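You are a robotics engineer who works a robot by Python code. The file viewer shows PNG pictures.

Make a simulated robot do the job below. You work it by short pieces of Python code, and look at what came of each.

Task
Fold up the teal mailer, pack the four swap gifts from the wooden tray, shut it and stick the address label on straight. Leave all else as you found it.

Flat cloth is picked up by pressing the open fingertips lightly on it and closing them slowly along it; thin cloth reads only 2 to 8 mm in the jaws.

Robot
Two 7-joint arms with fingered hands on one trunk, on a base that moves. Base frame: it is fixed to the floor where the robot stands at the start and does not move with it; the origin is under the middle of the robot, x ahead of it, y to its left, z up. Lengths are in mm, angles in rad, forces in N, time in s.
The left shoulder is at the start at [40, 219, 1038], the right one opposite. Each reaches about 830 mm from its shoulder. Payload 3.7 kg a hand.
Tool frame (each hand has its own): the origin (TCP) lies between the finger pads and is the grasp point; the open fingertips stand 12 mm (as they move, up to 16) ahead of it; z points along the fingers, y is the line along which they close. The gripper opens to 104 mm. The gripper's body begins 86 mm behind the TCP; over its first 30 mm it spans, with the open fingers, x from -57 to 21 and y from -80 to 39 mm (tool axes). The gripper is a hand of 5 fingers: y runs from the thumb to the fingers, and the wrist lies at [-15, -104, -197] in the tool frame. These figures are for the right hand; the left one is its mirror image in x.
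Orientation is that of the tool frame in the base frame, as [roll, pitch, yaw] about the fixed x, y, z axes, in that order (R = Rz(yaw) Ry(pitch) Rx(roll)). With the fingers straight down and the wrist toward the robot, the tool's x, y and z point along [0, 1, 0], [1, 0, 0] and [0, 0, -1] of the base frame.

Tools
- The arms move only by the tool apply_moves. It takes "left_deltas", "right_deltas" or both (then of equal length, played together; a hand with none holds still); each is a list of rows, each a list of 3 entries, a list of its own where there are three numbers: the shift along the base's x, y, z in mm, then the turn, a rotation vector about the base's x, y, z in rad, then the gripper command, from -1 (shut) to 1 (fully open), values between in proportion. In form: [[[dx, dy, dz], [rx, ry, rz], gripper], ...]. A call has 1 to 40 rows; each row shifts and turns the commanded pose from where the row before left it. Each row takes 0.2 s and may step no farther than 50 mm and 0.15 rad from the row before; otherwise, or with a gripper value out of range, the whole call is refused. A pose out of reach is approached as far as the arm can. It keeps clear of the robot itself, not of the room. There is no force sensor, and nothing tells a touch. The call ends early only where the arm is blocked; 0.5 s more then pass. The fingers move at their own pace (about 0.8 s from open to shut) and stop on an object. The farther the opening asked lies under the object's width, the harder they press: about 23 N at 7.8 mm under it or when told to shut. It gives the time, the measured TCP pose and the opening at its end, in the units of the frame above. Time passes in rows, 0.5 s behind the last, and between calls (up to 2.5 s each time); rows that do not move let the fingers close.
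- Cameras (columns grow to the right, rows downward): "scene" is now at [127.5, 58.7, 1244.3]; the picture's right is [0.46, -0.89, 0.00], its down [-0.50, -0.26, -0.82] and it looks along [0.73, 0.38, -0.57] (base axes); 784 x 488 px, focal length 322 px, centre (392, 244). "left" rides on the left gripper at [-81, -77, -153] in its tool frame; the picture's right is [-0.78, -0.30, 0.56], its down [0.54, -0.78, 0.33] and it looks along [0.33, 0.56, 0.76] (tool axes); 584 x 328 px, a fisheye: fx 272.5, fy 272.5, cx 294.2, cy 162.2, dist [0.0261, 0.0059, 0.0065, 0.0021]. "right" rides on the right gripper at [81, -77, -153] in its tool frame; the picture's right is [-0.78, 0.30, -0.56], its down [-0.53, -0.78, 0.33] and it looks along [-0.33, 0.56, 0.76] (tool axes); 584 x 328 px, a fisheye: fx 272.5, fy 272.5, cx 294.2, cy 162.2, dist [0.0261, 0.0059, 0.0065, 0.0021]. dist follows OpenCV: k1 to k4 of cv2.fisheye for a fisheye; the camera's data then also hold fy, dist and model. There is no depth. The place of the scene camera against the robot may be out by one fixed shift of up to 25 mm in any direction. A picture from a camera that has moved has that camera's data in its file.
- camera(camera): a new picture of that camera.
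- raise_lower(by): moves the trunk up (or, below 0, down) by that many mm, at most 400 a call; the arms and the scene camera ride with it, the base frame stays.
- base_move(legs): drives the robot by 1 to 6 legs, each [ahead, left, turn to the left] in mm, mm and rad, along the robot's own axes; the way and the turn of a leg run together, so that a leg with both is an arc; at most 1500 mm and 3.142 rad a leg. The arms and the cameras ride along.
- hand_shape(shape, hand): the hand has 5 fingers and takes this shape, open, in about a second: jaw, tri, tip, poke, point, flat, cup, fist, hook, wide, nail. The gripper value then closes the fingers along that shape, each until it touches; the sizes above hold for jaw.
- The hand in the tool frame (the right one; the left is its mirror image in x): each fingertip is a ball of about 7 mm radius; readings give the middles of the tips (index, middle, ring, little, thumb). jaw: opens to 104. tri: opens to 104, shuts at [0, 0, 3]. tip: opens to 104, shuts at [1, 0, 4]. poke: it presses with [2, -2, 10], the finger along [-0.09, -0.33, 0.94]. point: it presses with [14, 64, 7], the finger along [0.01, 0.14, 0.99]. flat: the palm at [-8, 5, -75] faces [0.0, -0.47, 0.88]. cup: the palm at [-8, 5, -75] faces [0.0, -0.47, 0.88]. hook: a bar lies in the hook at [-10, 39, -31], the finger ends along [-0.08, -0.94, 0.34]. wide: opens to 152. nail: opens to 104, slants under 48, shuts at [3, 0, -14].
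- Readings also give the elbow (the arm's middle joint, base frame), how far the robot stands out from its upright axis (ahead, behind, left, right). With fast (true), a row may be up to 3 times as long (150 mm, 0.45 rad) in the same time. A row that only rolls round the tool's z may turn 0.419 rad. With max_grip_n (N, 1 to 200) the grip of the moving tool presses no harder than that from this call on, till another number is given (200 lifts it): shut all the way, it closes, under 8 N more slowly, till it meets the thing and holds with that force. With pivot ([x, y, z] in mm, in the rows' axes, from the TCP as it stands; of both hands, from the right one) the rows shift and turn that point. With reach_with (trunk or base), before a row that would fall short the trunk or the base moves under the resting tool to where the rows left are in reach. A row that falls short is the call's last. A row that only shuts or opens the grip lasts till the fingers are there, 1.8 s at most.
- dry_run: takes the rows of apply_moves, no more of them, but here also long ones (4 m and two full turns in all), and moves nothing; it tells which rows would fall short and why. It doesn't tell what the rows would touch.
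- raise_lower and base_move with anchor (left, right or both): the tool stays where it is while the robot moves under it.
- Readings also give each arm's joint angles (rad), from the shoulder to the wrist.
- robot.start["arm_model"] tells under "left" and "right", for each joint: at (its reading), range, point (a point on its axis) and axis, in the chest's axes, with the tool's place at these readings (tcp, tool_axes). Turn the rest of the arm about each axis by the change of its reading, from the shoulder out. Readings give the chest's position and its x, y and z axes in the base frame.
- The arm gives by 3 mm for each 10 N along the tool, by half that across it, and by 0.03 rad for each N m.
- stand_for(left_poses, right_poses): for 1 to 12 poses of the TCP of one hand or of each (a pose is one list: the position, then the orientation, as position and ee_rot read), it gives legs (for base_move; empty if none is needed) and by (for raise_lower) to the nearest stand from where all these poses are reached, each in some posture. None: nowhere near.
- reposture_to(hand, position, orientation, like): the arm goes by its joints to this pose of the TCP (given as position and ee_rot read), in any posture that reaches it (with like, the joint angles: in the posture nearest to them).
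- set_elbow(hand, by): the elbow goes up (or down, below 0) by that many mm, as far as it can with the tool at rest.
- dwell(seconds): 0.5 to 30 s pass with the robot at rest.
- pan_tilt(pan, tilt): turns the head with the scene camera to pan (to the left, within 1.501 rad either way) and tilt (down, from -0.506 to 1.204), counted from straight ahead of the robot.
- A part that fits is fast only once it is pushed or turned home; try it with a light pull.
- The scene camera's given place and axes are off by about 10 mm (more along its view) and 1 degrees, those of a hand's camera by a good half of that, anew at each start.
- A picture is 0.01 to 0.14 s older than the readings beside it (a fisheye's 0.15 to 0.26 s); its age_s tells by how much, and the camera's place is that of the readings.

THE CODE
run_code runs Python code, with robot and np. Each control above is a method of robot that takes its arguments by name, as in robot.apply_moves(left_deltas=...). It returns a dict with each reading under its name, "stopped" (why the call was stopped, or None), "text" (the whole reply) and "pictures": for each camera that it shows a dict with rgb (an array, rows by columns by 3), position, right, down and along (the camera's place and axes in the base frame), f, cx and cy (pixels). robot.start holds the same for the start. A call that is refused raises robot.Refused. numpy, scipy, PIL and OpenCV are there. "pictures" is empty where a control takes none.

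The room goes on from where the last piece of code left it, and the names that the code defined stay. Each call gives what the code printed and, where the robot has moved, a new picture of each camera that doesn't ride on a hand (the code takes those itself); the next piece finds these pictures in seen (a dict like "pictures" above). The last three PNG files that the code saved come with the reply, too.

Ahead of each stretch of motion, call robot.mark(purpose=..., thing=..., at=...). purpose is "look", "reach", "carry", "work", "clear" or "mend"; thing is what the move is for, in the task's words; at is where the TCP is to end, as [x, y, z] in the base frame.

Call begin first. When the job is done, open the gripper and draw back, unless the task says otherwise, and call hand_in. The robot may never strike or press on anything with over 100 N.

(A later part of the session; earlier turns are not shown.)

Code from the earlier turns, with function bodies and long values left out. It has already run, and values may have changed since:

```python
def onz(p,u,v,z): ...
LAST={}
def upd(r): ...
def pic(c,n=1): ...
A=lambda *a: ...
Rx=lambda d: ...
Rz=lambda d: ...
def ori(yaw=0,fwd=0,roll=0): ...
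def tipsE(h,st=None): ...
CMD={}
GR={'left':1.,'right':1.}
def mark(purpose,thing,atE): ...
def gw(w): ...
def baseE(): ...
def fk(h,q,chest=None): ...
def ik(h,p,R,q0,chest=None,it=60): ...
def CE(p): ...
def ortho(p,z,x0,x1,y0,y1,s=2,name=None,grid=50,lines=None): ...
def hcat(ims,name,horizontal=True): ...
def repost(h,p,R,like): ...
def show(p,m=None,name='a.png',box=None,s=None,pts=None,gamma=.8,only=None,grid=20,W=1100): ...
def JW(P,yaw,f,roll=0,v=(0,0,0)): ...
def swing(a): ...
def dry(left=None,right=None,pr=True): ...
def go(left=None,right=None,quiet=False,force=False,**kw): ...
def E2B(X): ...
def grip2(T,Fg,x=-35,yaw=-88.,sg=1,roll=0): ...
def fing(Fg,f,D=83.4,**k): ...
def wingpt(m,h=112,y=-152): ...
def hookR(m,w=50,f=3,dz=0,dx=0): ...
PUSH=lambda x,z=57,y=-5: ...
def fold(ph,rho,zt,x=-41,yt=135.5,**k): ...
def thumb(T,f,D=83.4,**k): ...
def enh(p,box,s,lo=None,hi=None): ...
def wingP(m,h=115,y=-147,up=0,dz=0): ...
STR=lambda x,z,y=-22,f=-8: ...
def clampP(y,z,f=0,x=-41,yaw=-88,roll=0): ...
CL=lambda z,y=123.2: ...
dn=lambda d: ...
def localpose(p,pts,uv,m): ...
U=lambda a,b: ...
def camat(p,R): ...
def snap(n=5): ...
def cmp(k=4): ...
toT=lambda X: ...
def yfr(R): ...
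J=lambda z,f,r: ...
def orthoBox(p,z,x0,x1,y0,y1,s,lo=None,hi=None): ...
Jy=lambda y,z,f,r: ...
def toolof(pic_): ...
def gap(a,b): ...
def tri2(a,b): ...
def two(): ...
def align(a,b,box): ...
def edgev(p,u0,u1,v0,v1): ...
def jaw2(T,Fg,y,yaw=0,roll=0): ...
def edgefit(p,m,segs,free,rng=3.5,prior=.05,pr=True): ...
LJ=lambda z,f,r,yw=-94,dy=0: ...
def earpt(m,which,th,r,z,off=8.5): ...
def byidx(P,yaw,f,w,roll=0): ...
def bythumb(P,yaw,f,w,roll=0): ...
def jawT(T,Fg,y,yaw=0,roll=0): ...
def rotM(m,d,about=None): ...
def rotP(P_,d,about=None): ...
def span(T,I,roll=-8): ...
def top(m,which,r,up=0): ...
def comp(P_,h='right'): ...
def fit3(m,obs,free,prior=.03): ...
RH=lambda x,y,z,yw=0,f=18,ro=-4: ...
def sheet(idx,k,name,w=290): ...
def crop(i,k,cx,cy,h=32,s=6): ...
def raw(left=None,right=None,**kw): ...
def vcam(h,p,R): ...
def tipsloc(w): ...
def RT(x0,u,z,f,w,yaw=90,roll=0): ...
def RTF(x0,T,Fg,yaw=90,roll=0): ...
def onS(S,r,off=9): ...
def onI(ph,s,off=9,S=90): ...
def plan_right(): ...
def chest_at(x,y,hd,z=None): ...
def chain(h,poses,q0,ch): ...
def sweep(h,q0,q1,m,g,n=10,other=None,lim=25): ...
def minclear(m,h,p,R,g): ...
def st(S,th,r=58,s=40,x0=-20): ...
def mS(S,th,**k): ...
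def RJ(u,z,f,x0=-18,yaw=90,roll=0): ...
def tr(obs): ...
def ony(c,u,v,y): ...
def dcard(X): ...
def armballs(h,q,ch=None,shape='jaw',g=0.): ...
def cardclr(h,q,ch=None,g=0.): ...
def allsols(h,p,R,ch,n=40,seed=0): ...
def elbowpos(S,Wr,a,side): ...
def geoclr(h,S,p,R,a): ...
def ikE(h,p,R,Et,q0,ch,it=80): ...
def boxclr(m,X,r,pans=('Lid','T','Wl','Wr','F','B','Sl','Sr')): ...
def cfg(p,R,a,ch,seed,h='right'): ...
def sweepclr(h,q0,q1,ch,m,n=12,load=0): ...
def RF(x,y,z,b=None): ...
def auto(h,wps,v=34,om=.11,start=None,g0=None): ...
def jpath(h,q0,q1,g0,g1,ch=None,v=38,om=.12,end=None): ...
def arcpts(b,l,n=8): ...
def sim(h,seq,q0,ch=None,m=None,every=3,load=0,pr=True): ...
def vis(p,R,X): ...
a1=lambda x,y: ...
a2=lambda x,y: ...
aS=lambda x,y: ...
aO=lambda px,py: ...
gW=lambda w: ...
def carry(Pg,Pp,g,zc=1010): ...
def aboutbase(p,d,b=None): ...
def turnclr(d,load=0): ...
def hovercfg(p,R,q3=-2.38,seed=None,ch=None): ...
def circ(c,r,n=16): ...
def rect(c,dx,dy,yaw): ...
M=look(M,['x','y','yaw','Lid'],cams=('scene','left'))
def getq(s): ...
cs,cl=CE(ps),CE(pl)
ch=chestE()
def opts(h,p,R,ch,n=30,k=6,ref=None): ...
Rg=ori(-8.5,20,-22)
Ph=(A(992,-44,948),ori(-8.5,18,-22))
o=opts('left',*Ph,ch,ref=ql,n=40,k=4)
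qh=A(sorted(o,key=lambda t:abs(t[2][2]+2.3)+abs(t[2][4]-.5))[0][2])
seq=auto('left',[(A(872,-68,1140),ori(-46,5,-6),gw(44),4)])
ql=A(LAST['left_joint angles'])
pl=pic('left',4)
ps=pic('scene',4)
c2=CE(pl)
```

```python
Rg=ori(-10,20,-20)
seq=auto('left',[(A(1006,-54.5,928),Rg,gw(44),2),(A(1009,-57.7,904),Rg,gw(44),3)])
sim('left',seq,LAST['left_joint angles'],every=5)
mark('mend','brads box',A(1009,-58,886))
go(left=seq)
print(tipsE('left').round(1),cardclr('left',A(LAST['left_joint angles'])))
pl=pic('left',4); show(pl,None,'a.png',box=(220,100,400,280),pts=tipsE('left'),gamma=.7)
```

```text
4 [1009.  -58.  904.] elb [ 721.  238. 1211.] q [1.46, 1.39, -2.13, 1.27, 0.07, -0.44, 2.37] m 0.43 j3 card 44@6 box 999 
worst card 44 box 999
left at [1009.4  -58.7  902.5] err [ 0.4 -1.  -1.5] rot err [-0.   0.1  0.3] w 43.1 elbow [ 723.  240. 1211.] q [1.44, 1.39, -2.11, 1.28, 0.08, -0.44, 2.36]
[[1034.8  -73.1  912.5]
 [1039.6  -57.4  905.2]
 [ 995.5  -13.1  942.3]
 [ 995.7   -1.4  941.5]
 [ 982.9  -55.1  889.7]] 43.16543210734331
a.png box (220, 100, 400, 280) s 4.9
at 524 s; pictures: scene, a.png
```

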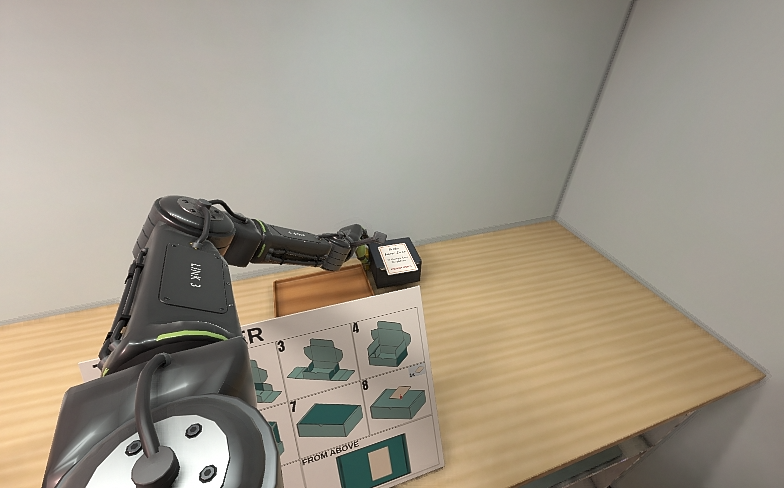

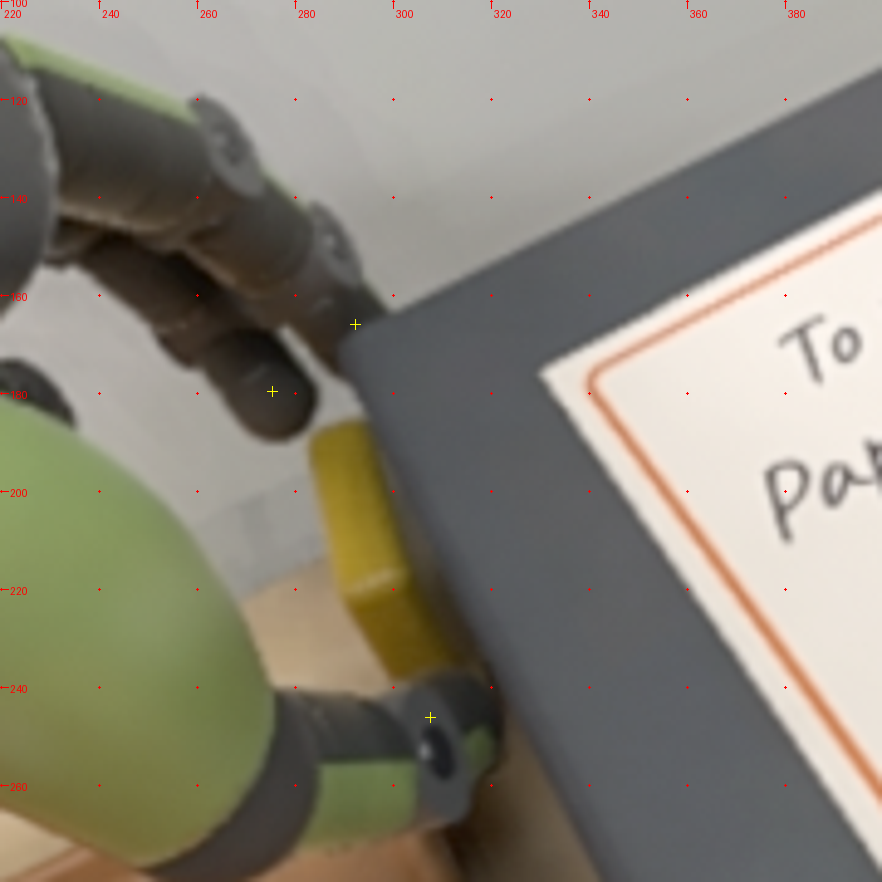

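```python
c3=CE(pl)
print(tr([(c3,296,219),(c2,320.5,228.5)]),tr([(c3,288.5,186.5),(c2,311.5,200.5)]),tr([(c3,330,176),(c2,351,197)]))
print(tr([(c3,296,219),(c2,320.5,228.5),(cl,302.8,146)]),tr([(c3,288.5,186.5),(c2,311.5,200.5),(cl,290,145.8)]))
for z in (905,900): print(onz(c3,296,219,z),onz(c3,288.5,186.5,z))
print(c3['position'], onz(c3,303.5,238,880),onz(c3,310.5,246,889.7))
```

```text
(array([999.1, -57.2, 899.9]), [[0.0, -0.1], [-0.0, 0.0]]) (array([1033.1,  -63.6,  898.3]), [[-0.1, 0.1], [0.1, -0.1]]) (array([993.1, -87. , 924.5]), [[0.3, -0.3], [-0.2, 0.2]])
(array([997.9, -57.1, 901.4]), [[-0.1, -0.2], [0.1, 0.1], [0.0, 0.0]]) (array([1034. ,  -63.7,  897.6]), [[-0.1, -0.0], [-0.0, -0.4], [0.1, 0.1]])
[994.4 -57.2 905. ] [1025.4  -63.5  905. ]
[999.  -57.1 900. ] [1031.2  -63.7  900. ]
[ 877.8  -58.8 1031.9] [997.9 -55.1 880. ] [981.8 -56.9 889.7]
at 524 s; pictures: none, as the robot has not moved
```

```python
pg=A(1009.8,-56.7,885.5)
seq=[(A(1010,-57,897),Rg,gw(44)),(A(1010,-56.8,890),Rg,gw(44)),(pg,Rg,gw(44)),(pg,Rg,gw(44))]
go(left=seq,max_grip_n=5)
print(tipsE('left').round(1),cardclr('left',A(LAST['left_joint angles'])))
pl=pic('left',4); show(pl,None,'a.png',box=(220,100,400,280),pts=tipsE('left'),gamma=.7)
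```

```text
left at [1009.4  -55.3  885.4] err [-0.4  1.4 -0.1] rot err [-0.1  0.1  0.2] w 43.1 elbow [ 720.  229. 1205.] q [1.36, 1.36, -2.08, 1.23, -0.01, -0.43, 2.48]
[[1034.7  -69.8  895.5]
 [1039.6  -54.1  888.1]
 [ 995.5   -9.6  925.1]
 [ 995.7    2.   924.3]
 [ 982.9  -51.7  872.6]] 37.59724827726697
a.png box (220, 100, 400, 280) s 4.9
at 525 s; pictures: scene, a.png
```

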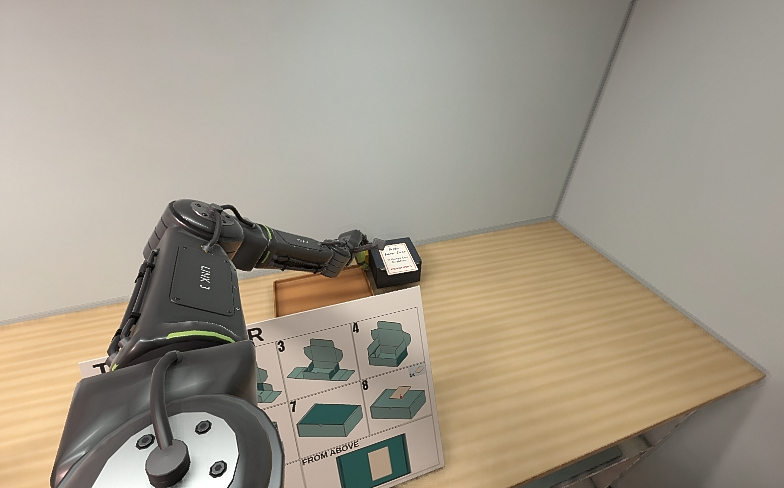

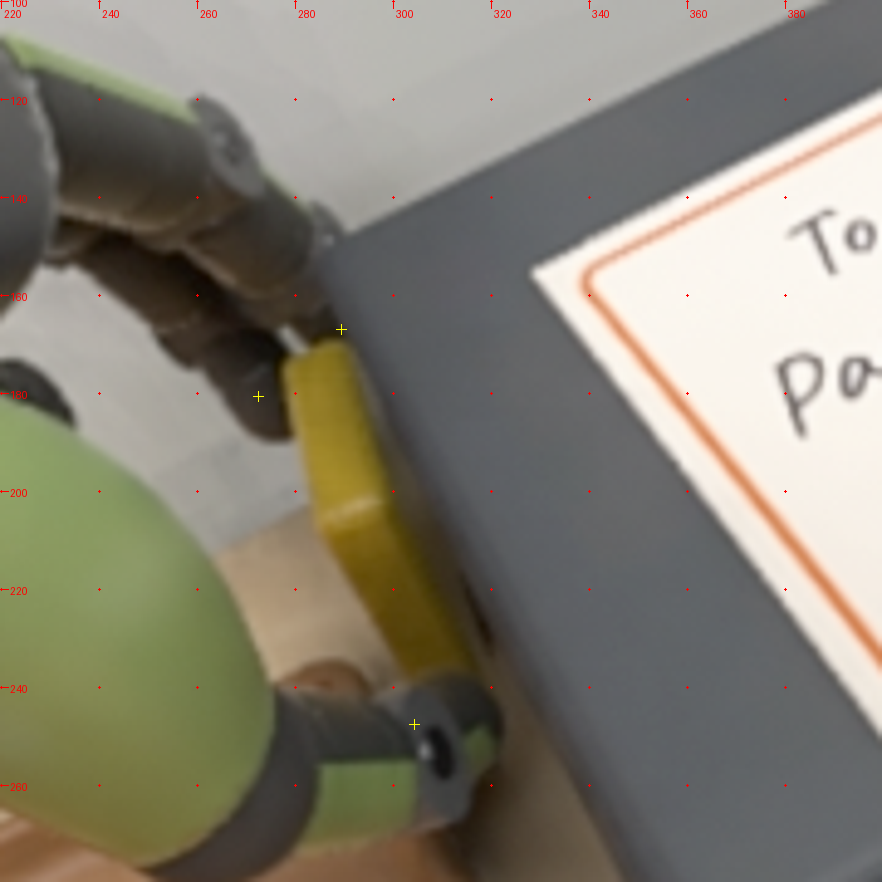

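```python
Rg2=ori(-11.5,20,-20); p2=pg+A(1.5,-1.0,-1)
go(left=[(pg+A(.7,-.5,-.5),ori(-10.8,20,-20),gw(37)),(p2,Rg2,gw(31)),(p2,Rg2,-1.)],max_grip_n=5)
print(tipsE('left').round(1),LAST['left_fingertips'])
pl=pic('left',3); show(pl,None,'a.png',box=(220,100,400,280),pts=tipsE('left'),gamma=.7)
```

```text
left at [1011.6  -57.3  884.8] err [0.3 0.4 0.3] rot err [-0.1  0.3 -0.1] w 35.7 elbow [ 721.  230. 1200.] q [1.35, 1.36, -2.07, 1.21, -0.04, -0.39, 2.49]
[[1033.8  -72.2  893.6]
 [1036.9  -54.4  887.4]
 [ 997.4   -9.2  928.1]
 [ 999.2    3.4  929.7]
 [ 988.9  -54.   874.2]] [[-9.4, 26.3, 3.6], [9.5, 23.7, 2.7], [24.8, -7.5, -61.0], [36.2, -7.6, -67.0], [-0.4, -25.1, 2.5]]
a.png box (220, 100, 400, 280) s 4.9
at 526 s; pictures: scene, a.png
```

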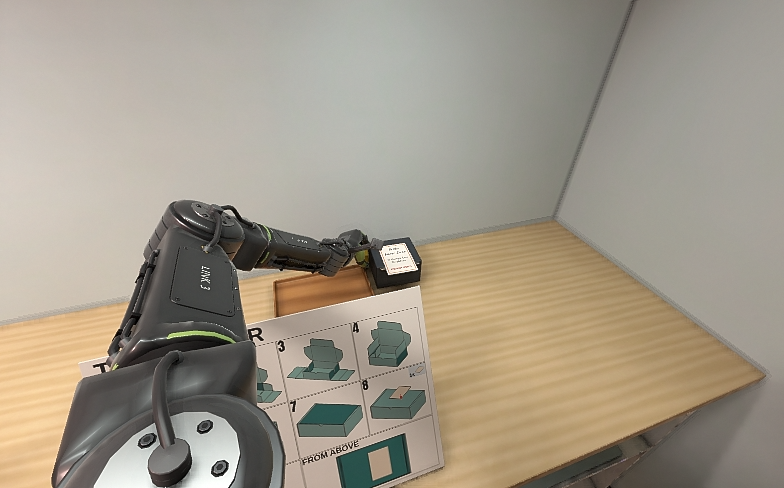

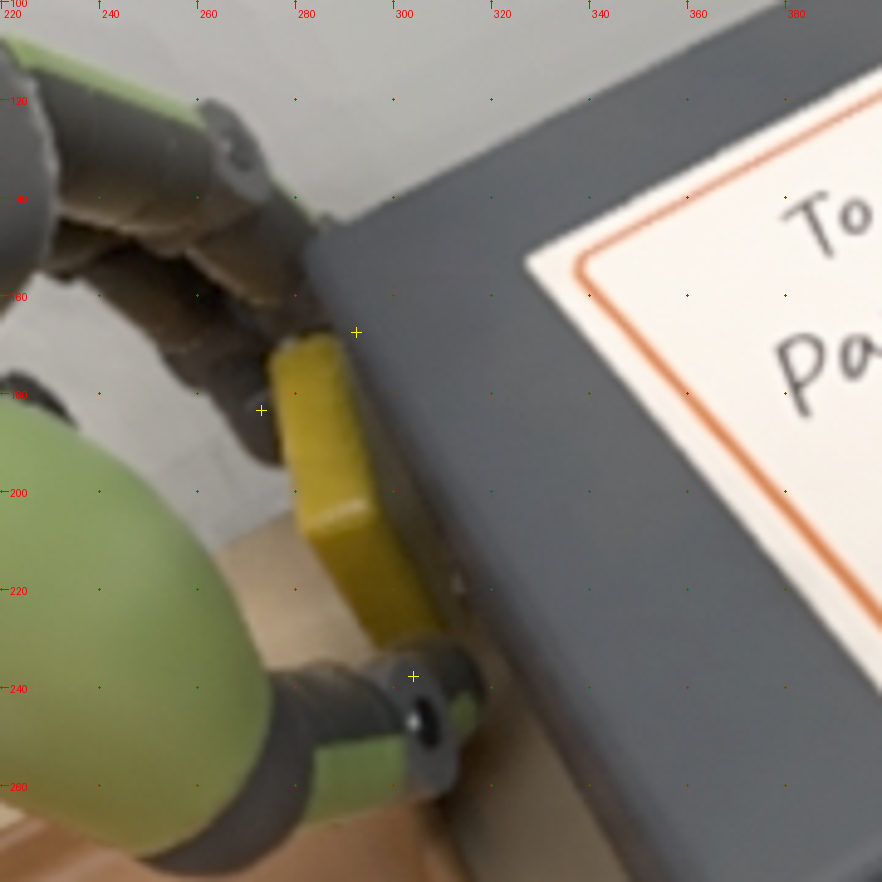

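```python
def tl(a,yaw=-11.5): return Rz(yaw)@Rx(a)@Rz(11.5)@Rg2
Pl=A(915,45,884)
seq=[(p2+A(0,.3,5),Rg2,-1.),(p2+A(0,1.5,13),Rg2,-1.),(p2+A(-.5,5,22),Rg2,-1.)]
seq+=auto('left',[(A(1002,-32,912),tl(5),-1,2),(A(960,15,908),tl(26),-1,3),(Pl+A(4,-4,9),tl(45),-1,3),(Pl,tl(48),-1,2)],start=seq[-1][:2],g0=-1,v=24,om=.12)
print(len(seq)); q=sim('left',seq,LAST['left_joint angles'],every=2)
print(Pl+tl(48)@A(-81,-77,-153),Pl+tl(48)@A(-9,25,4),Pl+tl(48)@A(0,-25,3))
print(dry(left=seq,pr=False))
```

```text
14
1 [1011.  -56.  898.] elb [ 721.  237. 1206.] q [1.39, 1.39, -2.08, 1.24, 0.01, -0.39, 2.42] m 0.48 j3 card 41@6 box 999 
3 [1007.  -43.  910.] elb [ 718.  255. 1214.] q [1.48, 1.45, -2.12, 1.31, 0.12, -0.42, 2.23] m 0.44 j3 card 47@7 box 999 
5 [994. -20. 912.] elb [ 714.  272. 1218.] q [1.56, 1.5, -2.15, 1.43, 0.25, -0.55, 1.96] m 0.42 j3 card 49@7 box 999 
7 [972.   4. 910.] elb [ 710.  287. 1219.] q [1.59, 1.55, -2.15, 1.56, 0.31, -0.74, 1.74] m 0.41 j3 card 50@7 box 999 
9 [945.  25. 904.] elb [ 709.  289. 1219.] q [1.59, 1.56, -2.16, 1.69, 0.31, -0.96, 1.6] m 0.41 j3 card 42@12 box 999 
11 [919.  41. 893.] elb [ 714.  271. 1217.] q [1.56, 1.5, -2.19, 1.76, 0.31, -1.18, 1.52] m 0.38 j3 card 29@13 box 999 
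13 [915.  45. 884.] elb [ 717.  261. 1216.] q [1.54, 1.47, -2.21, 1.75, 0.31, -1.21, 1.53] m 0.36 j3 card 26@13 box 999 
worst card 26 box 999
[763.5 -42.6 956.5] [935.8  28.1 882. ] [894.4  57.  875.7]
True
at 526 s; pictures: scene
```

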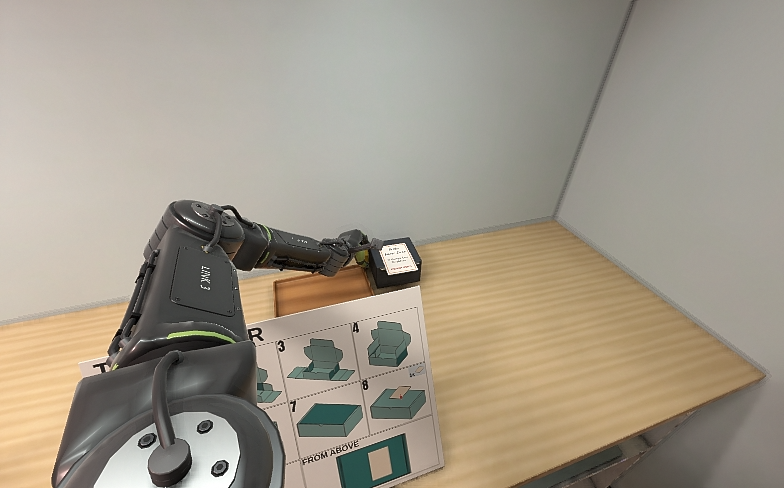

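```python
Pl=A(942,45,884)
seq=[(p2+A(0,.3,6),Rg2,-1.),(p2+A(0,1,15),Rg2,-1.),(p2+A(0,4,25),Rg2,-1.)]
seq+=auto('left',[(A(1003,-32,914),tl(5),-1,2),(A(972,15,908),tl(27),-1,3),(Pl+A(3,-3,8),tl(46),-1,3),(Pl,tl(48),-1,2)],start=seq[-1][:2],g0=-1,v=24,om=.125)
q=sim('left',seq,LAST['left_joint angles'],every=20)
mark('mend','brads box',Pl)
go(left=seq)
print(tipsE('left').round(1),LAST['left_fingertips'],cardclr('left',A(LAST['left_joint angles'])))
pl=pic('left',2); show(pl,None,'a.png',box=(200,80,440,320),pts=tipsE('left'),gamma=.7)
```

```text
13 [942.  45. 884.] elb [ 718.  256. 1216.] q [1.55, 1.45, -2.22, 1.65, 0.33, -1.13, 1.5] m 0.35 j3 card 38@12 box 999 
worst card 38 box 999
left at [941.8  45.7 885.4] err [-0.2  0.7  1.4] rot err [-0.3 -0.1 -0.1] w 33.4 elbow [ 718.  260. 1215.] q [1.48, 1.46, -2.13, 1.66, 0.32, -1.13, 1.48]
[[961.5  28.9 883.3]
 [962.5  45.4 892.1]
 [919.6  47.6 947.5]
 [918.7  55.6 957.7]
 [923.1  55.5 877.5]] [[-9.3, 24.0, 3.8], [8.9, 19.7, 2.5], [24.9, -5.7, -60.8], [36.2, -7.6, -67.0], [-1.1, -22.4, 2.6]] 36.18394355293536
a.png box (200, 80, 440, 320) s 3.7
at 529 s; pictures: scene, a.png
```

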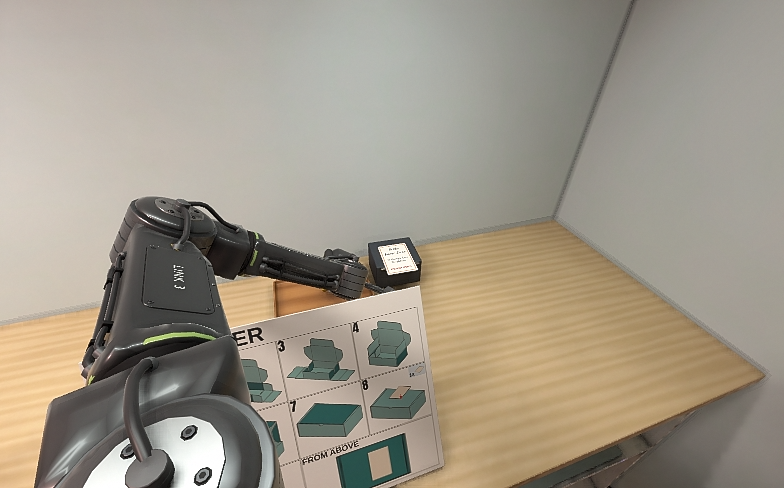

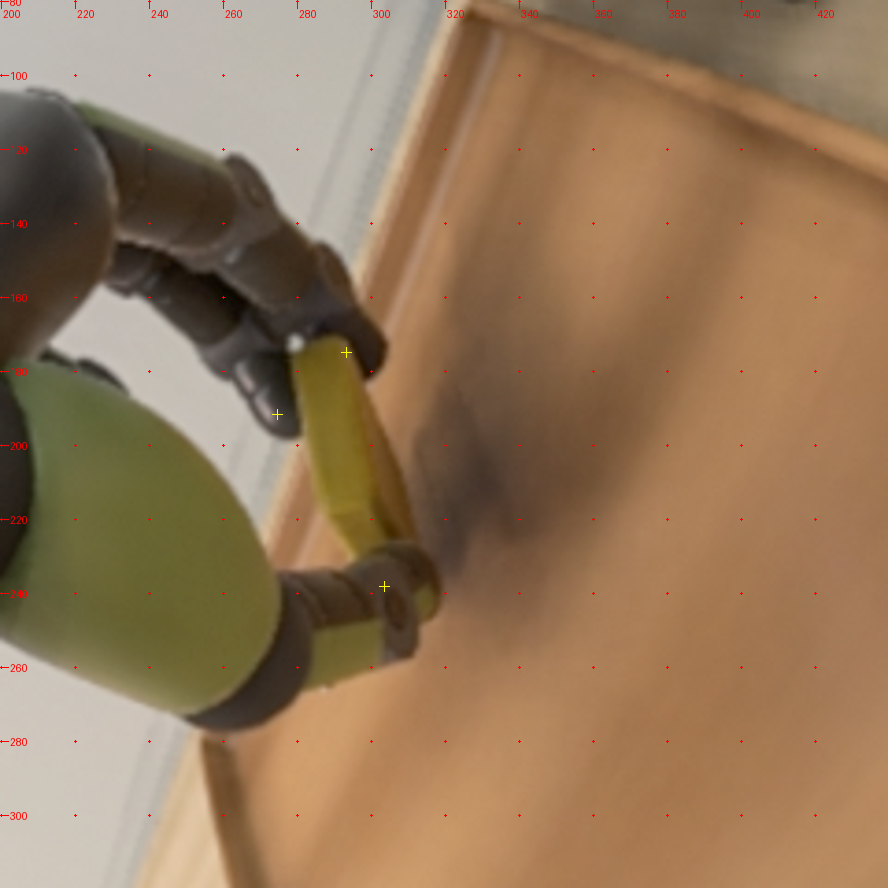

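```python
seq=[(Pl-A(0,0,3),tl(50),-1.),(Pl-A(0,0,4),tl(50),gw(46)),(Pl-A(0,0,3),tl(50),gw(60)),(Pl+A(0,0,2),tl(48),gw(64))]
seq+=auto('left',[(A(938,50,903),ori(-11.5,0,0),gw(80))],start=seq[-1][:2],g0=gw(64),om=.13)
q=sim('left',seq,LAST['left_joint angles'],every=20)
go(left=seq)
print(tipsE('left').round(1),cardclr('left',A(LAST['left_joint angles'])))
pl=pic('left',3); show(pl,None,'a.png',box=(200,80,440,320),pts=tipsE('left'),gamma=.7)
ortho(pl,864,880,1020,-40,130,5,'b.png',grid=20)
```

```text
8 [938.  50. 903.] elb [ 699.  314. 1221.] q [1.59, 1.65, -2.02, 1.57, 0.89, -0.83, 1.29] m 0.55 j3 card 50@7 box 999 
worst card 36 box 999
left at [937.1  49.6 902.2] err [-0.9 -0.4 -0.8] rot err [-0.1 -0.   0.2] w 80.8 elbow [ 703.  314. 1223.] q [1.55, 1.65, -1.98, 1.57, 0.88, -0.84, 1.3]
[[980.   31.6 899.1]
 [985.1  49.1 898. ]
 [935.6  75.9 957.8]
 [936.6  87.2 964.6]
 [889.6  58.7 899. ]] 50.892824334208754
a.png box (200, 80, 440, 320) s 3.7
at 532 s; pictures: scene, a.png, b.png
```

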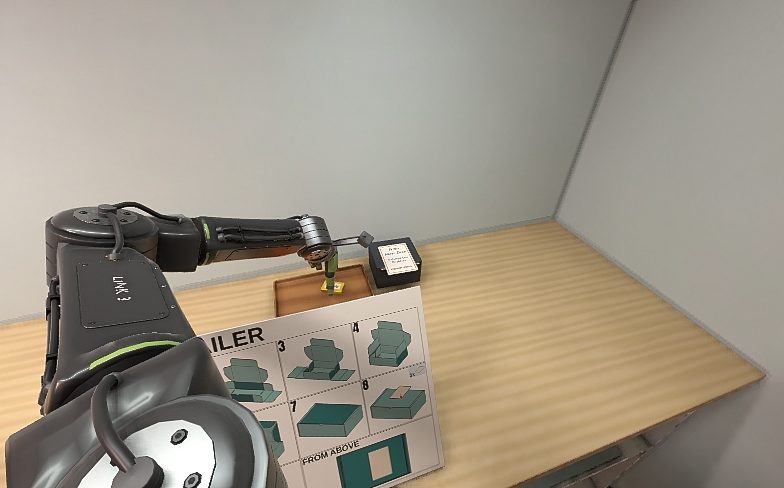

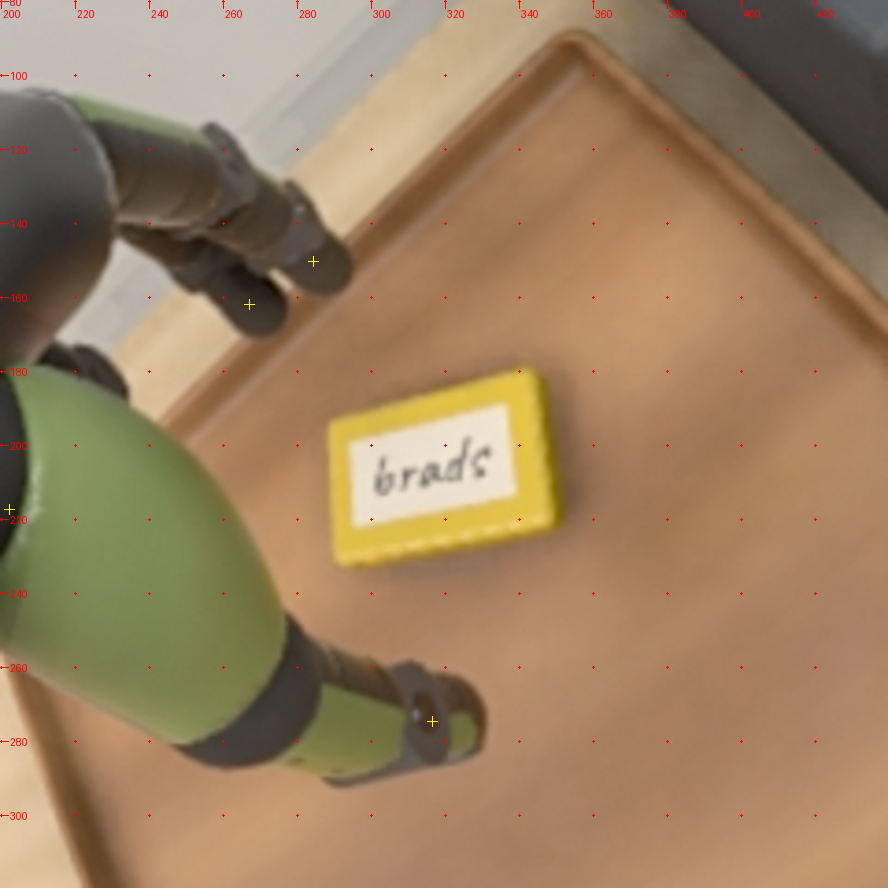

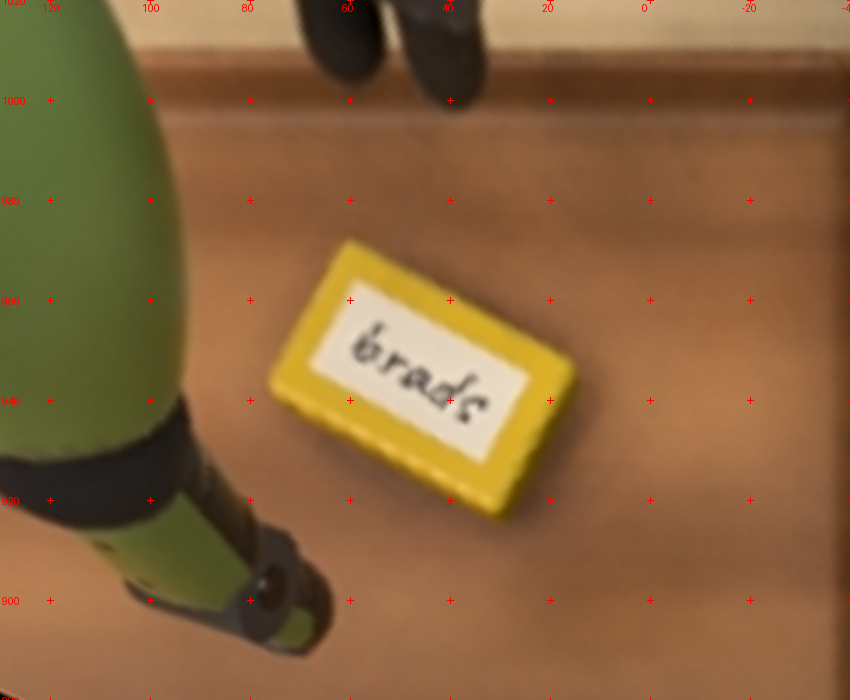

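```python
Rn=ori(-29.5,0,0); Pn=A(947,46.3,850)
mark('mend','brads box',Pn)
upd(robot.hand_shape(shape='nail',hand='left')); GR['left']=1.
seq=auto('left',[(A(945,47,882),ori(-27),gw(44),3),(Pn+A(0,0,16),Rn,gw(43),2),(Pn+A(0,0,6),Rn,gw(43),2)])
q=sim('left',seq,LAST['left_joint angles'],every=3)
go(left=seq,max_grip_n=5)
print(tipsE('left').round(1),LAST['left_fingertips'],cardclr('left',A(LAST['left_joint angles'])))
pl=pic('left',3); show(pl,None,'a.png',box=(200,100,400,300),pts=tipsE('left'),gamma=.7)
```

```text
2 [945.  47. 882.] elb [ 701.  311. 1221.] q [1.51, 1.63, -2.02, 1.46, 1.05, -0.56, 0.94] m 0.54 j3 card 50@7 box 999 
5 [947.  46. 860.] elb [ 706.  299. 1219.] q [1.47, 1.59, -2.07, 1.4, 1.07, -0.46, 0.92] m 0.50 j3 card 49@7 box 999 
6 [947.  46. 856.] elb [ 707.  296. 1218.] q [1.46, 1.58, -2.08, 1.39, 1.07, -0.44, 0.94] m 0.49 j3 card 49@7 box 999 
worst card 49 box 999
left at [947.5  45.4 855.2] err [ 0.5 -0.9 -0.8] rot err [ 0.2 -0.1 -0.1] w 42.0 elbow [ 710.  294. 1220.] q [1.44, 1.58, -2.05, 1.4, 1.05, -0.45, 0.95]
[[971.6  30.3 869.8]
 [948.6  55.  902.6]
 [954.3  70.6 910.9]
 [958.2  79.9 917.5]
 [922.9  58.8 869.7]] [[-1.2, 28.4, -14.6], [9.0, -3.8, -47.4], [25.4, -6.6, -55.6], [35.5, -7.8, -62.2], [-0.5, -28.0, -14.5]] 48.624713057458635
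a.png box (200, 100, 400, 300) s 4.4
at 535 s; pictures: scene, a.png
```

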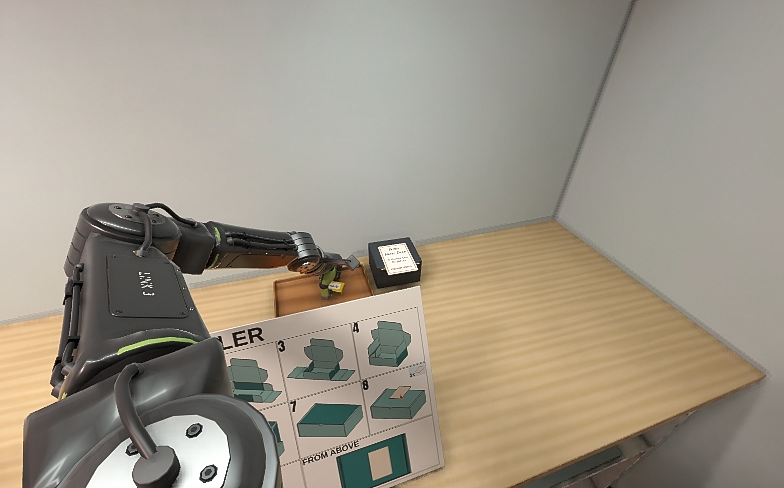

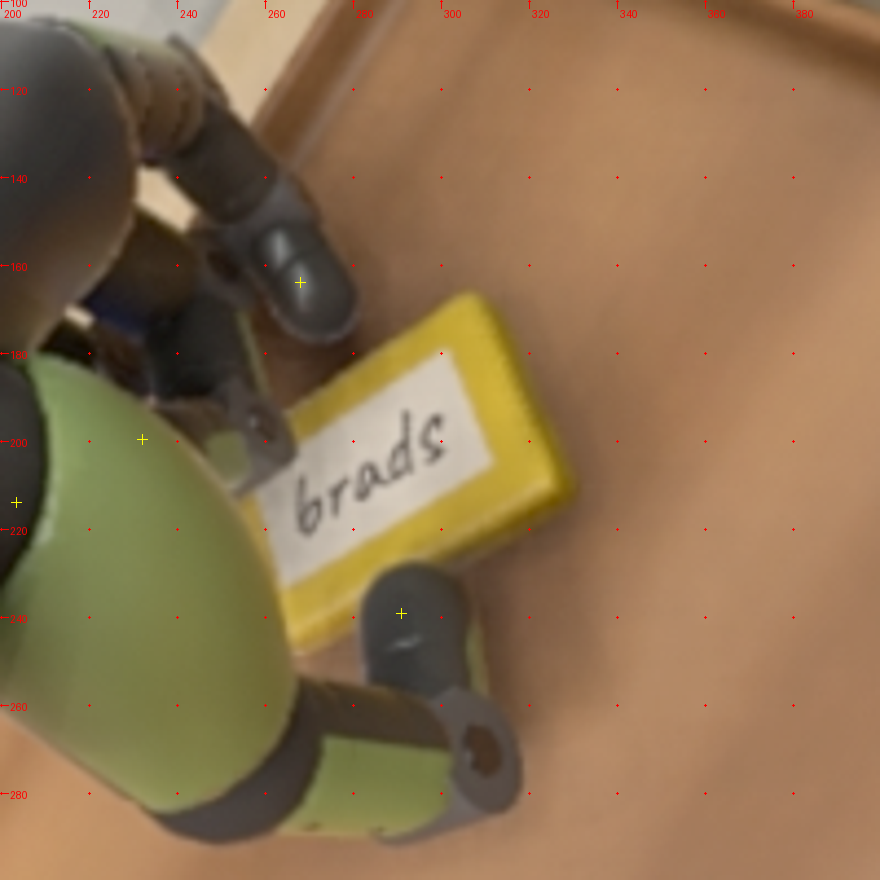

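```python
pn=A(946.8,46.8,848.0)
go(left=[(pn+A(0,0,4),Rn,gw(43)),(pn,Rn,gw(43)),(pn,Rn,gw(43))],max_grip_n=5)
print(tipsE('left').round(1))
pl=pic('left',2); show(pl,None,'a.png',box=(200,100,400,300),pts=tipsE('left'),gamma=.7)
```

```text
left at [948.   46.9 848.2] err [1.2 0.1 0.2] rot err [ 0.2 -0.2 -0.1] w 42.7 elbow [ 707.  292. 1218.] q [1.42, 1.57, -2.06, 1.38, 1.04, -0.42, 0.98]
[[971.7  31.6 862. ]
 [948.9  56.4 895.6]
 [954.1  72.2 903.4]
 [959.2  82.4 909. ]
 [922.3  60.3 862.8]]
a.png box (200, 100, 400, 300) s 4.4
at 536 s; pictures: scene, a.png
```

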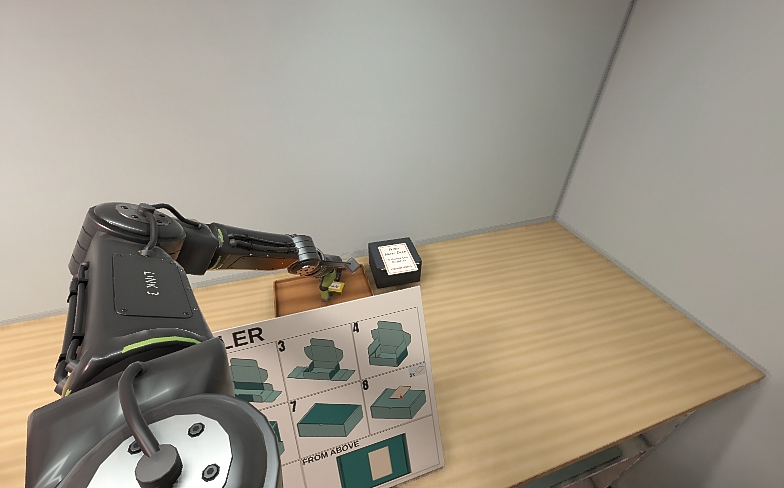

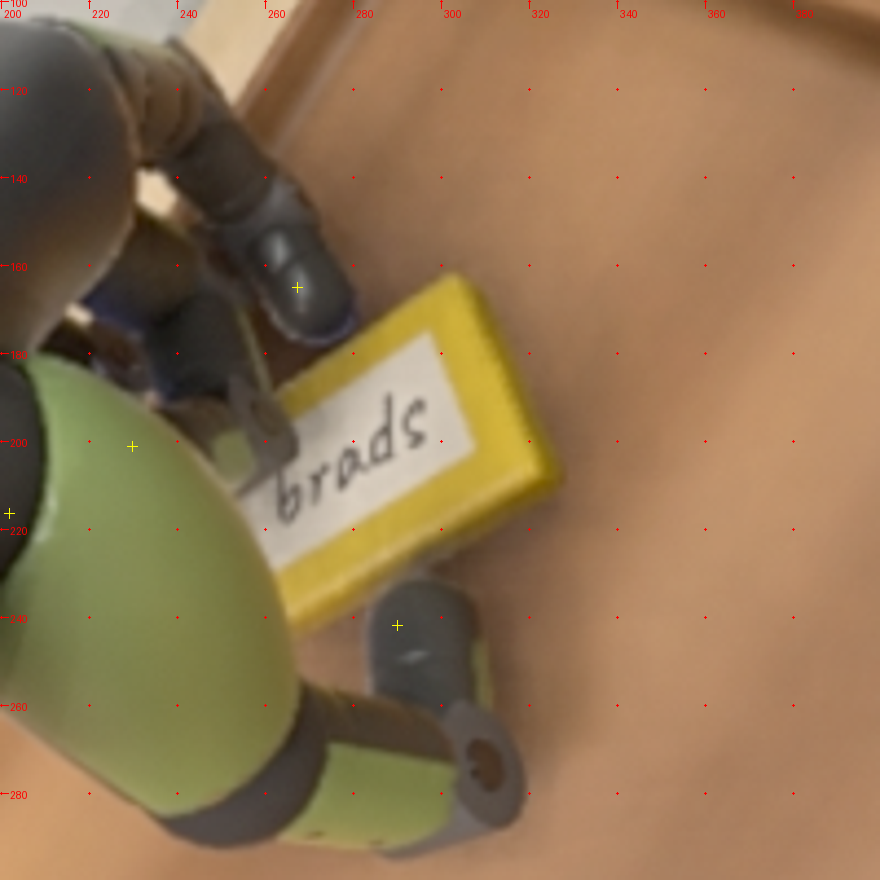

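```python
pn=pn-A(0,0,1)
go(left=[(pn,Rn,gw(43)),(pn,Rn,-1.),(pn,Rn,-1.)],max_grip_n=5)
print(tipsE('left').round(1),LAST['left_fingertips'])
pl=pic('left',2); show(pl,None,'a.png',box=(200,100,400,300),pts=tipsE('left'),gamma=.7)
go(left=[(pn+A(0,0,8*k),Rn,-1.) for k in (1,2,3)])
print(LAST['left_fingertips'])
pl=pic('left',2); show(pl,None,'b.png',box=(200,100,400,300),pts=tipsE('left'),gamma=.7); PN1=pl
```

```text
left at [946.4  47.8 847.5] err [-0.4  1.   0.5] rot err [ 0.2 -0.2 -0.1] w 34.1 elbow [ 707.  293. 1218.] q [1.42, 1.57, -2.06, 1.39, 1.03, -0.42, 0.99]
[[965.2  34.8 862.6]
 [947.5  58.  897.2]
 [952.   72.6 905.4]
 [956.4  82.9 910.7]
 [922.8  60.1 862.8]] [[-1.9, 22.8, -15.1], [9.6, -4.0, -49.7], [24.6, -7.3, -57.8], [35.7, -8.5, -63.1], [-0.9, -26.5, -15.3]]
a.png box (200, 100, 400, 300) s 4.4
left at [946.6  47.1 871.3] err [-0.2  0.3  0.3] rot err [ 0.2 -0.1 -0.1] w 31.6 elbow [ 704.  306. 1219.] q [1.45, 1.61, -2.0, 1.43, 1.08, -0.5, 0.9]
[[-2.1, 22.9, -14.0], [8.8, -2.7, -57.1], [25.2, -6.4, -63.5], [36.5, -5.9, -69.0], [-0.9, -23.6, -14.6]]
b.png box (200, 100, 400, 300) s 4.4
at 538 s; pictures: scene, a.png, b.png
```

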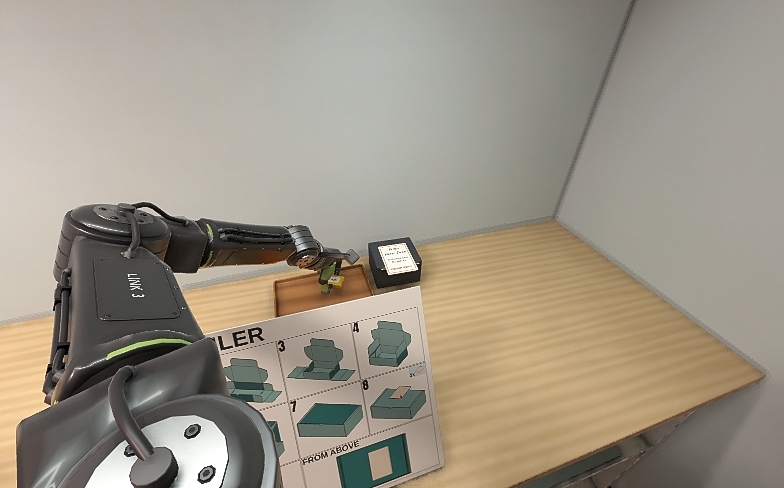

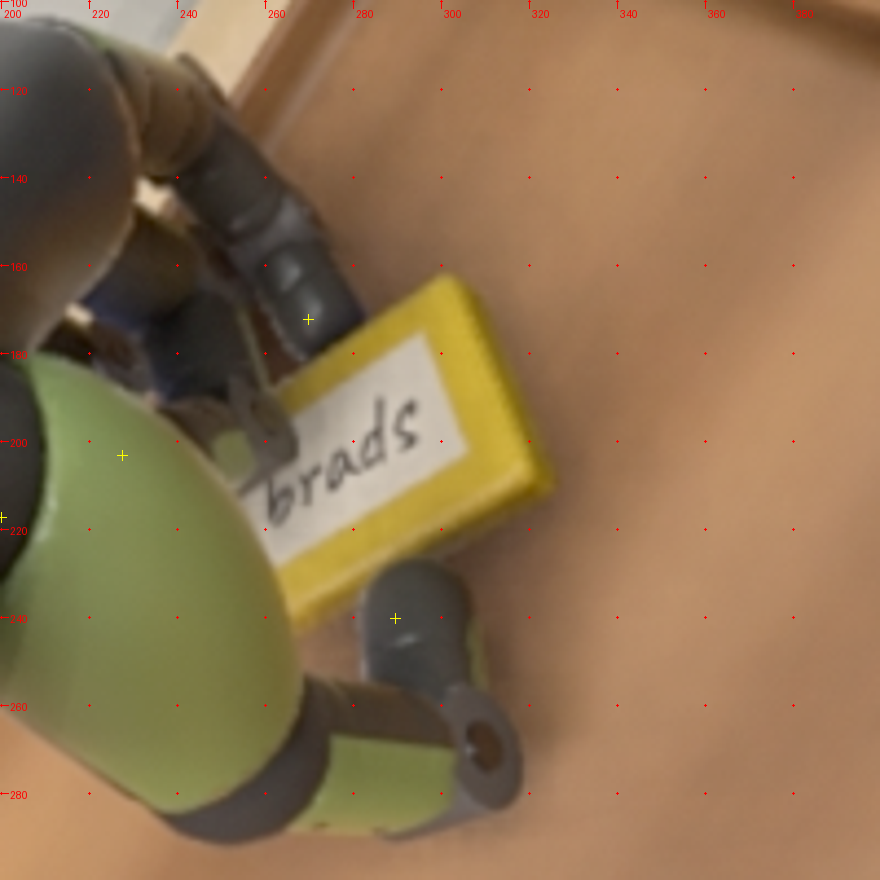

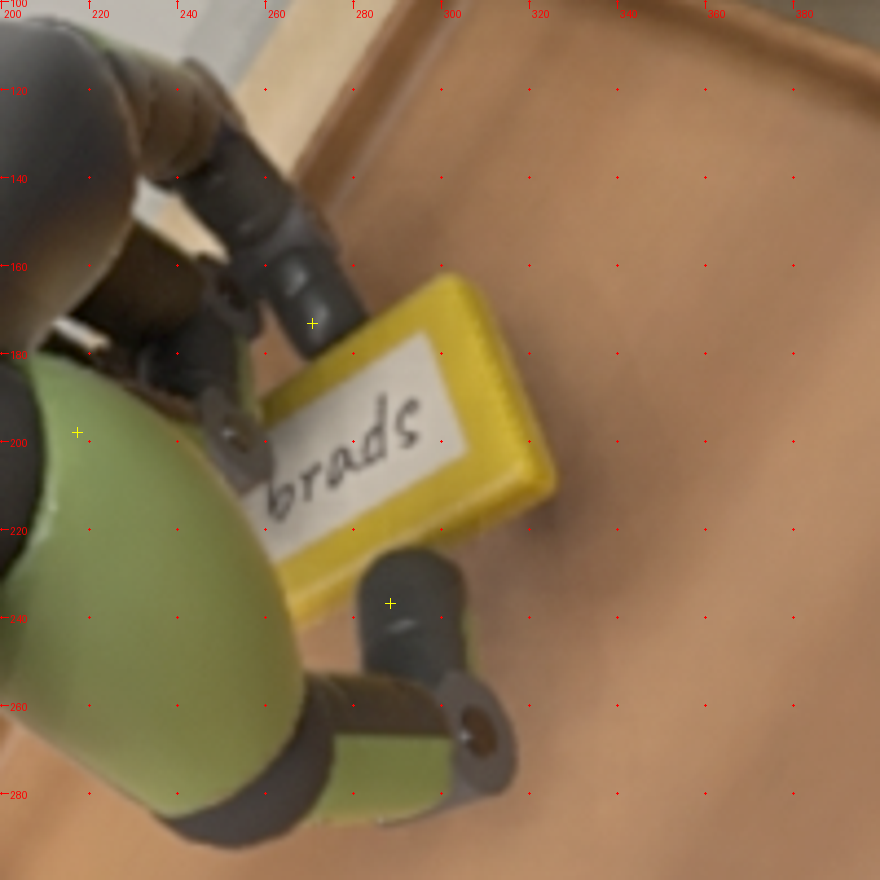

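```python
upd(robot.dwell(seconds=5))
print(LAST['left_fingertips'],LAST['left_gripper_width'])
pl=pic('left',4)
hcat([enh(PN1,(240,150,340,260),5.5),enh(pl,(240,150,340,260),5.5)],'a.png'); PN2=pl
```

```text
[[-0.7, 21.6, -14.1], [8.8, -2.7, -57.1], [24.8, -5.0, -64.5], [36.5, -5.9, -69.0], [-2.7, -24.8, -15.7]] 31.4
at 543 s; pictures: scene, a.png
```

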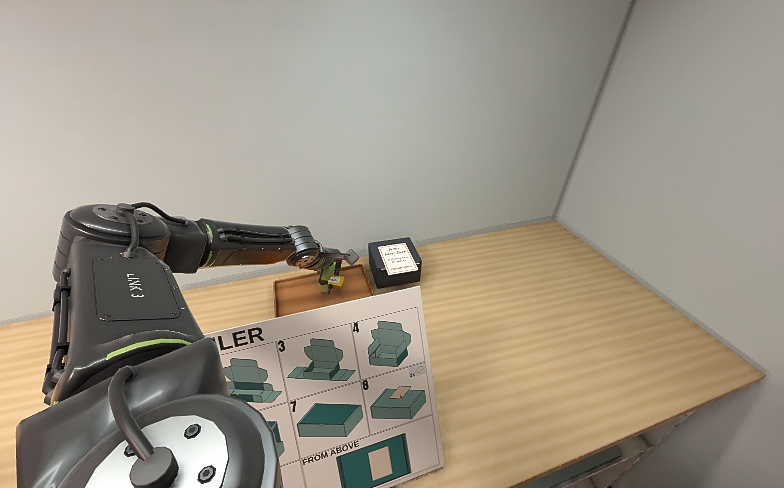

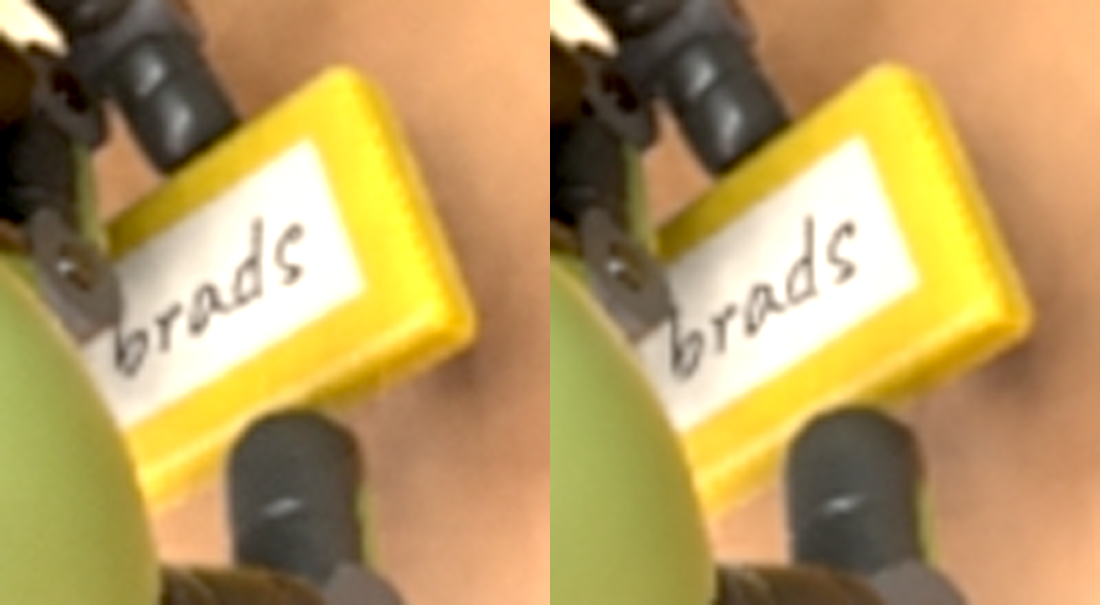

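```python
b0=baseE(); DT2=73.
pb,Rb=JW((-82,35,336),0,0)
rel=Rz(-DT2)@(pb-A(b0[0],b0[1],0)); W2=(rel+A(b0[0],b0[1],0),Rz(-DT2)@Rb); print(W2[0],b0)
p0=CMD['left'][0]
up=[(p0+A(0,0,12),Rn,-1.),(p0+A(0,0,30),ori(-31),-1.)]
up+=auto('left',[(W2[0],W2[1],-1)],start=up[-1][:2],g0=-1,v=33)
print(len(up)); sim('left',up,LAST['left_joint angles'],every=2)
q=A(LAST['left_joint angles'])
for p_,R_,g_ in up: q,e=ik('left',p_,R_,q)
for d in range(0,80,12):
    c_=chest_at(b0[0],b0[1],b0[2]+d,1228); X=armballs('left',q,c_)
    print(d,fk('left',q,c_)[0].round(0),round(cardclr('left',q,c_)),round(cardclr('right',A(LAST['right_joint angles']),c_)),boxclr(M,X[0],X[1]))
c_=chest_at(b0[0],b0[1],b0[2]+DT2,1228)
wps=[(*JW((-80,35,230),0,0),-1),(*JW((-50,36,150),0,0),-1),(*JW((-22,37,95),0,0),-1),(*JW((-6,38,42),0,0),-1,2),(*JW((-5,38,17),0,0),-1,3)]
dn=auto('left',wps,v=36,start=(pb,Rb),g0=-1); sim('left',dn,q,ch=c_,m=M,every=2)
print(dry(left=up,pr=False))
```

```text
[ 938.6   40.2 1188. ] [194.6 141.2 -67.4]
11
1 [947.  47. 901.] elb [ 697.  319. 1223.] q [1.49, 1.67, -1.94, 1.46, 1.16, -0.57, 0.75] m 0.62 j3 card 52@7 box 999 
3 [945.  45. 965.] elb [ 687.  340. 1225.] q [1.58, 1.74, -1.79, 1.51, 1.33, -0.74, 0.42] m 0.77 j3 card 53@7 box 999 
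5 [ 943.   44. 1029.] elb [ 683.  346. 1224.] q [1.66, 1.77, -1.65, 1.5, 1.45, -0.94, 0.18] m 0.80 j2 card 53@7 box 999 
7 [ 941.   42. 1092.] elb [ 688.  339. 1225.] q [1.73, 1.74, -1.5, 1.44, 1.52, -1.15, -0.0] m 0.82 j2 card 54@7 box 999 
9 [ 939.   41. 1156.] elb [ 698.  317. 1231.] q [1.81, 1.66, -1.35, 1.33, 1.54, -1.37, -0.16] m 0.64 j6 card 59@7 box 999 
10 [ 939.   40. 1188.] elb [ 705.  301. 1238.] q [1.86, 1.6, -1.28, 1.25, 1.53, -1.49, -0.23] m 0.52 j6 card 65@7 box 999 
worst card 51 box 999
0 [ 946.   45. 1187.] 65 550 324.0191229809608
12 [ 950.  204. 1187.] 68 525 236.75120769812224
24 [ 920.  359. 1187.] 121 493 169.96705942958002
36 [ 859.  505. 1187.] 199 420 137.43946120292043
48 [ 769.  636. 1187.] 272 328 124.55791051355405
60 [ 653.  744. 1187.] 330 235 37.712743812495184
72 [ 518.  826. 1187.] 373 144 56.824879917990145
1 [ 510.  823. 1114.] elb [ 159.  678. 1228.] q [1.75, 1.71, -1.44, 1.39, 1.62, -1.23, -0.21] m 0.77 j6 card 376@0 box 46 
3 [ 516.  825. 1054.] elb [ 154.  677. 1226.] q [1.68, 1.72, -1.58, 1.4, 1.68, -1.03, -0.23] m 0.84 j2 card 376@0 box 44 
5 [ 540.  831. 1002.] elb [ 179.  681. 1226.] q [1.61, 1.64, -1.71, 1.31, 1.76, -0.85, -0.28] m 0.86 j3 card 376@0 box 38 
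7 [567. 839. 947.] elb [ 220.  683. 1222.] q [1.52, 1.51, -1.82, 1.16, 1.94, -0.68, -0.39] m 0.74 j3 card 366@98 box 31 
9 [582. 843. 894.] elb [ 257.  679. 1208.] q [1.38, 1.39, -1.87, 1.0, 2.19, -0.55, -0.57] m 0.67 j5 card 360@98 box 29 
11 [583. 843. 873.] elb [ 267.  677. 1200.] q [1.3, 1.35, -1.86, 0.95, 2.29, -0.51, -0.65] m 0.57 j5 card 358@98 box 25 
12 [583. 843. 869.] elb [ 268.  677. 1198.] q [1.28, 1.34, -1.85, 0.94, 2.31, -0.51, -0.66] m 0.55 j5 card 358@98 box 24 
worst card 358 box 24
True
at 543 s; pictures: scene
```

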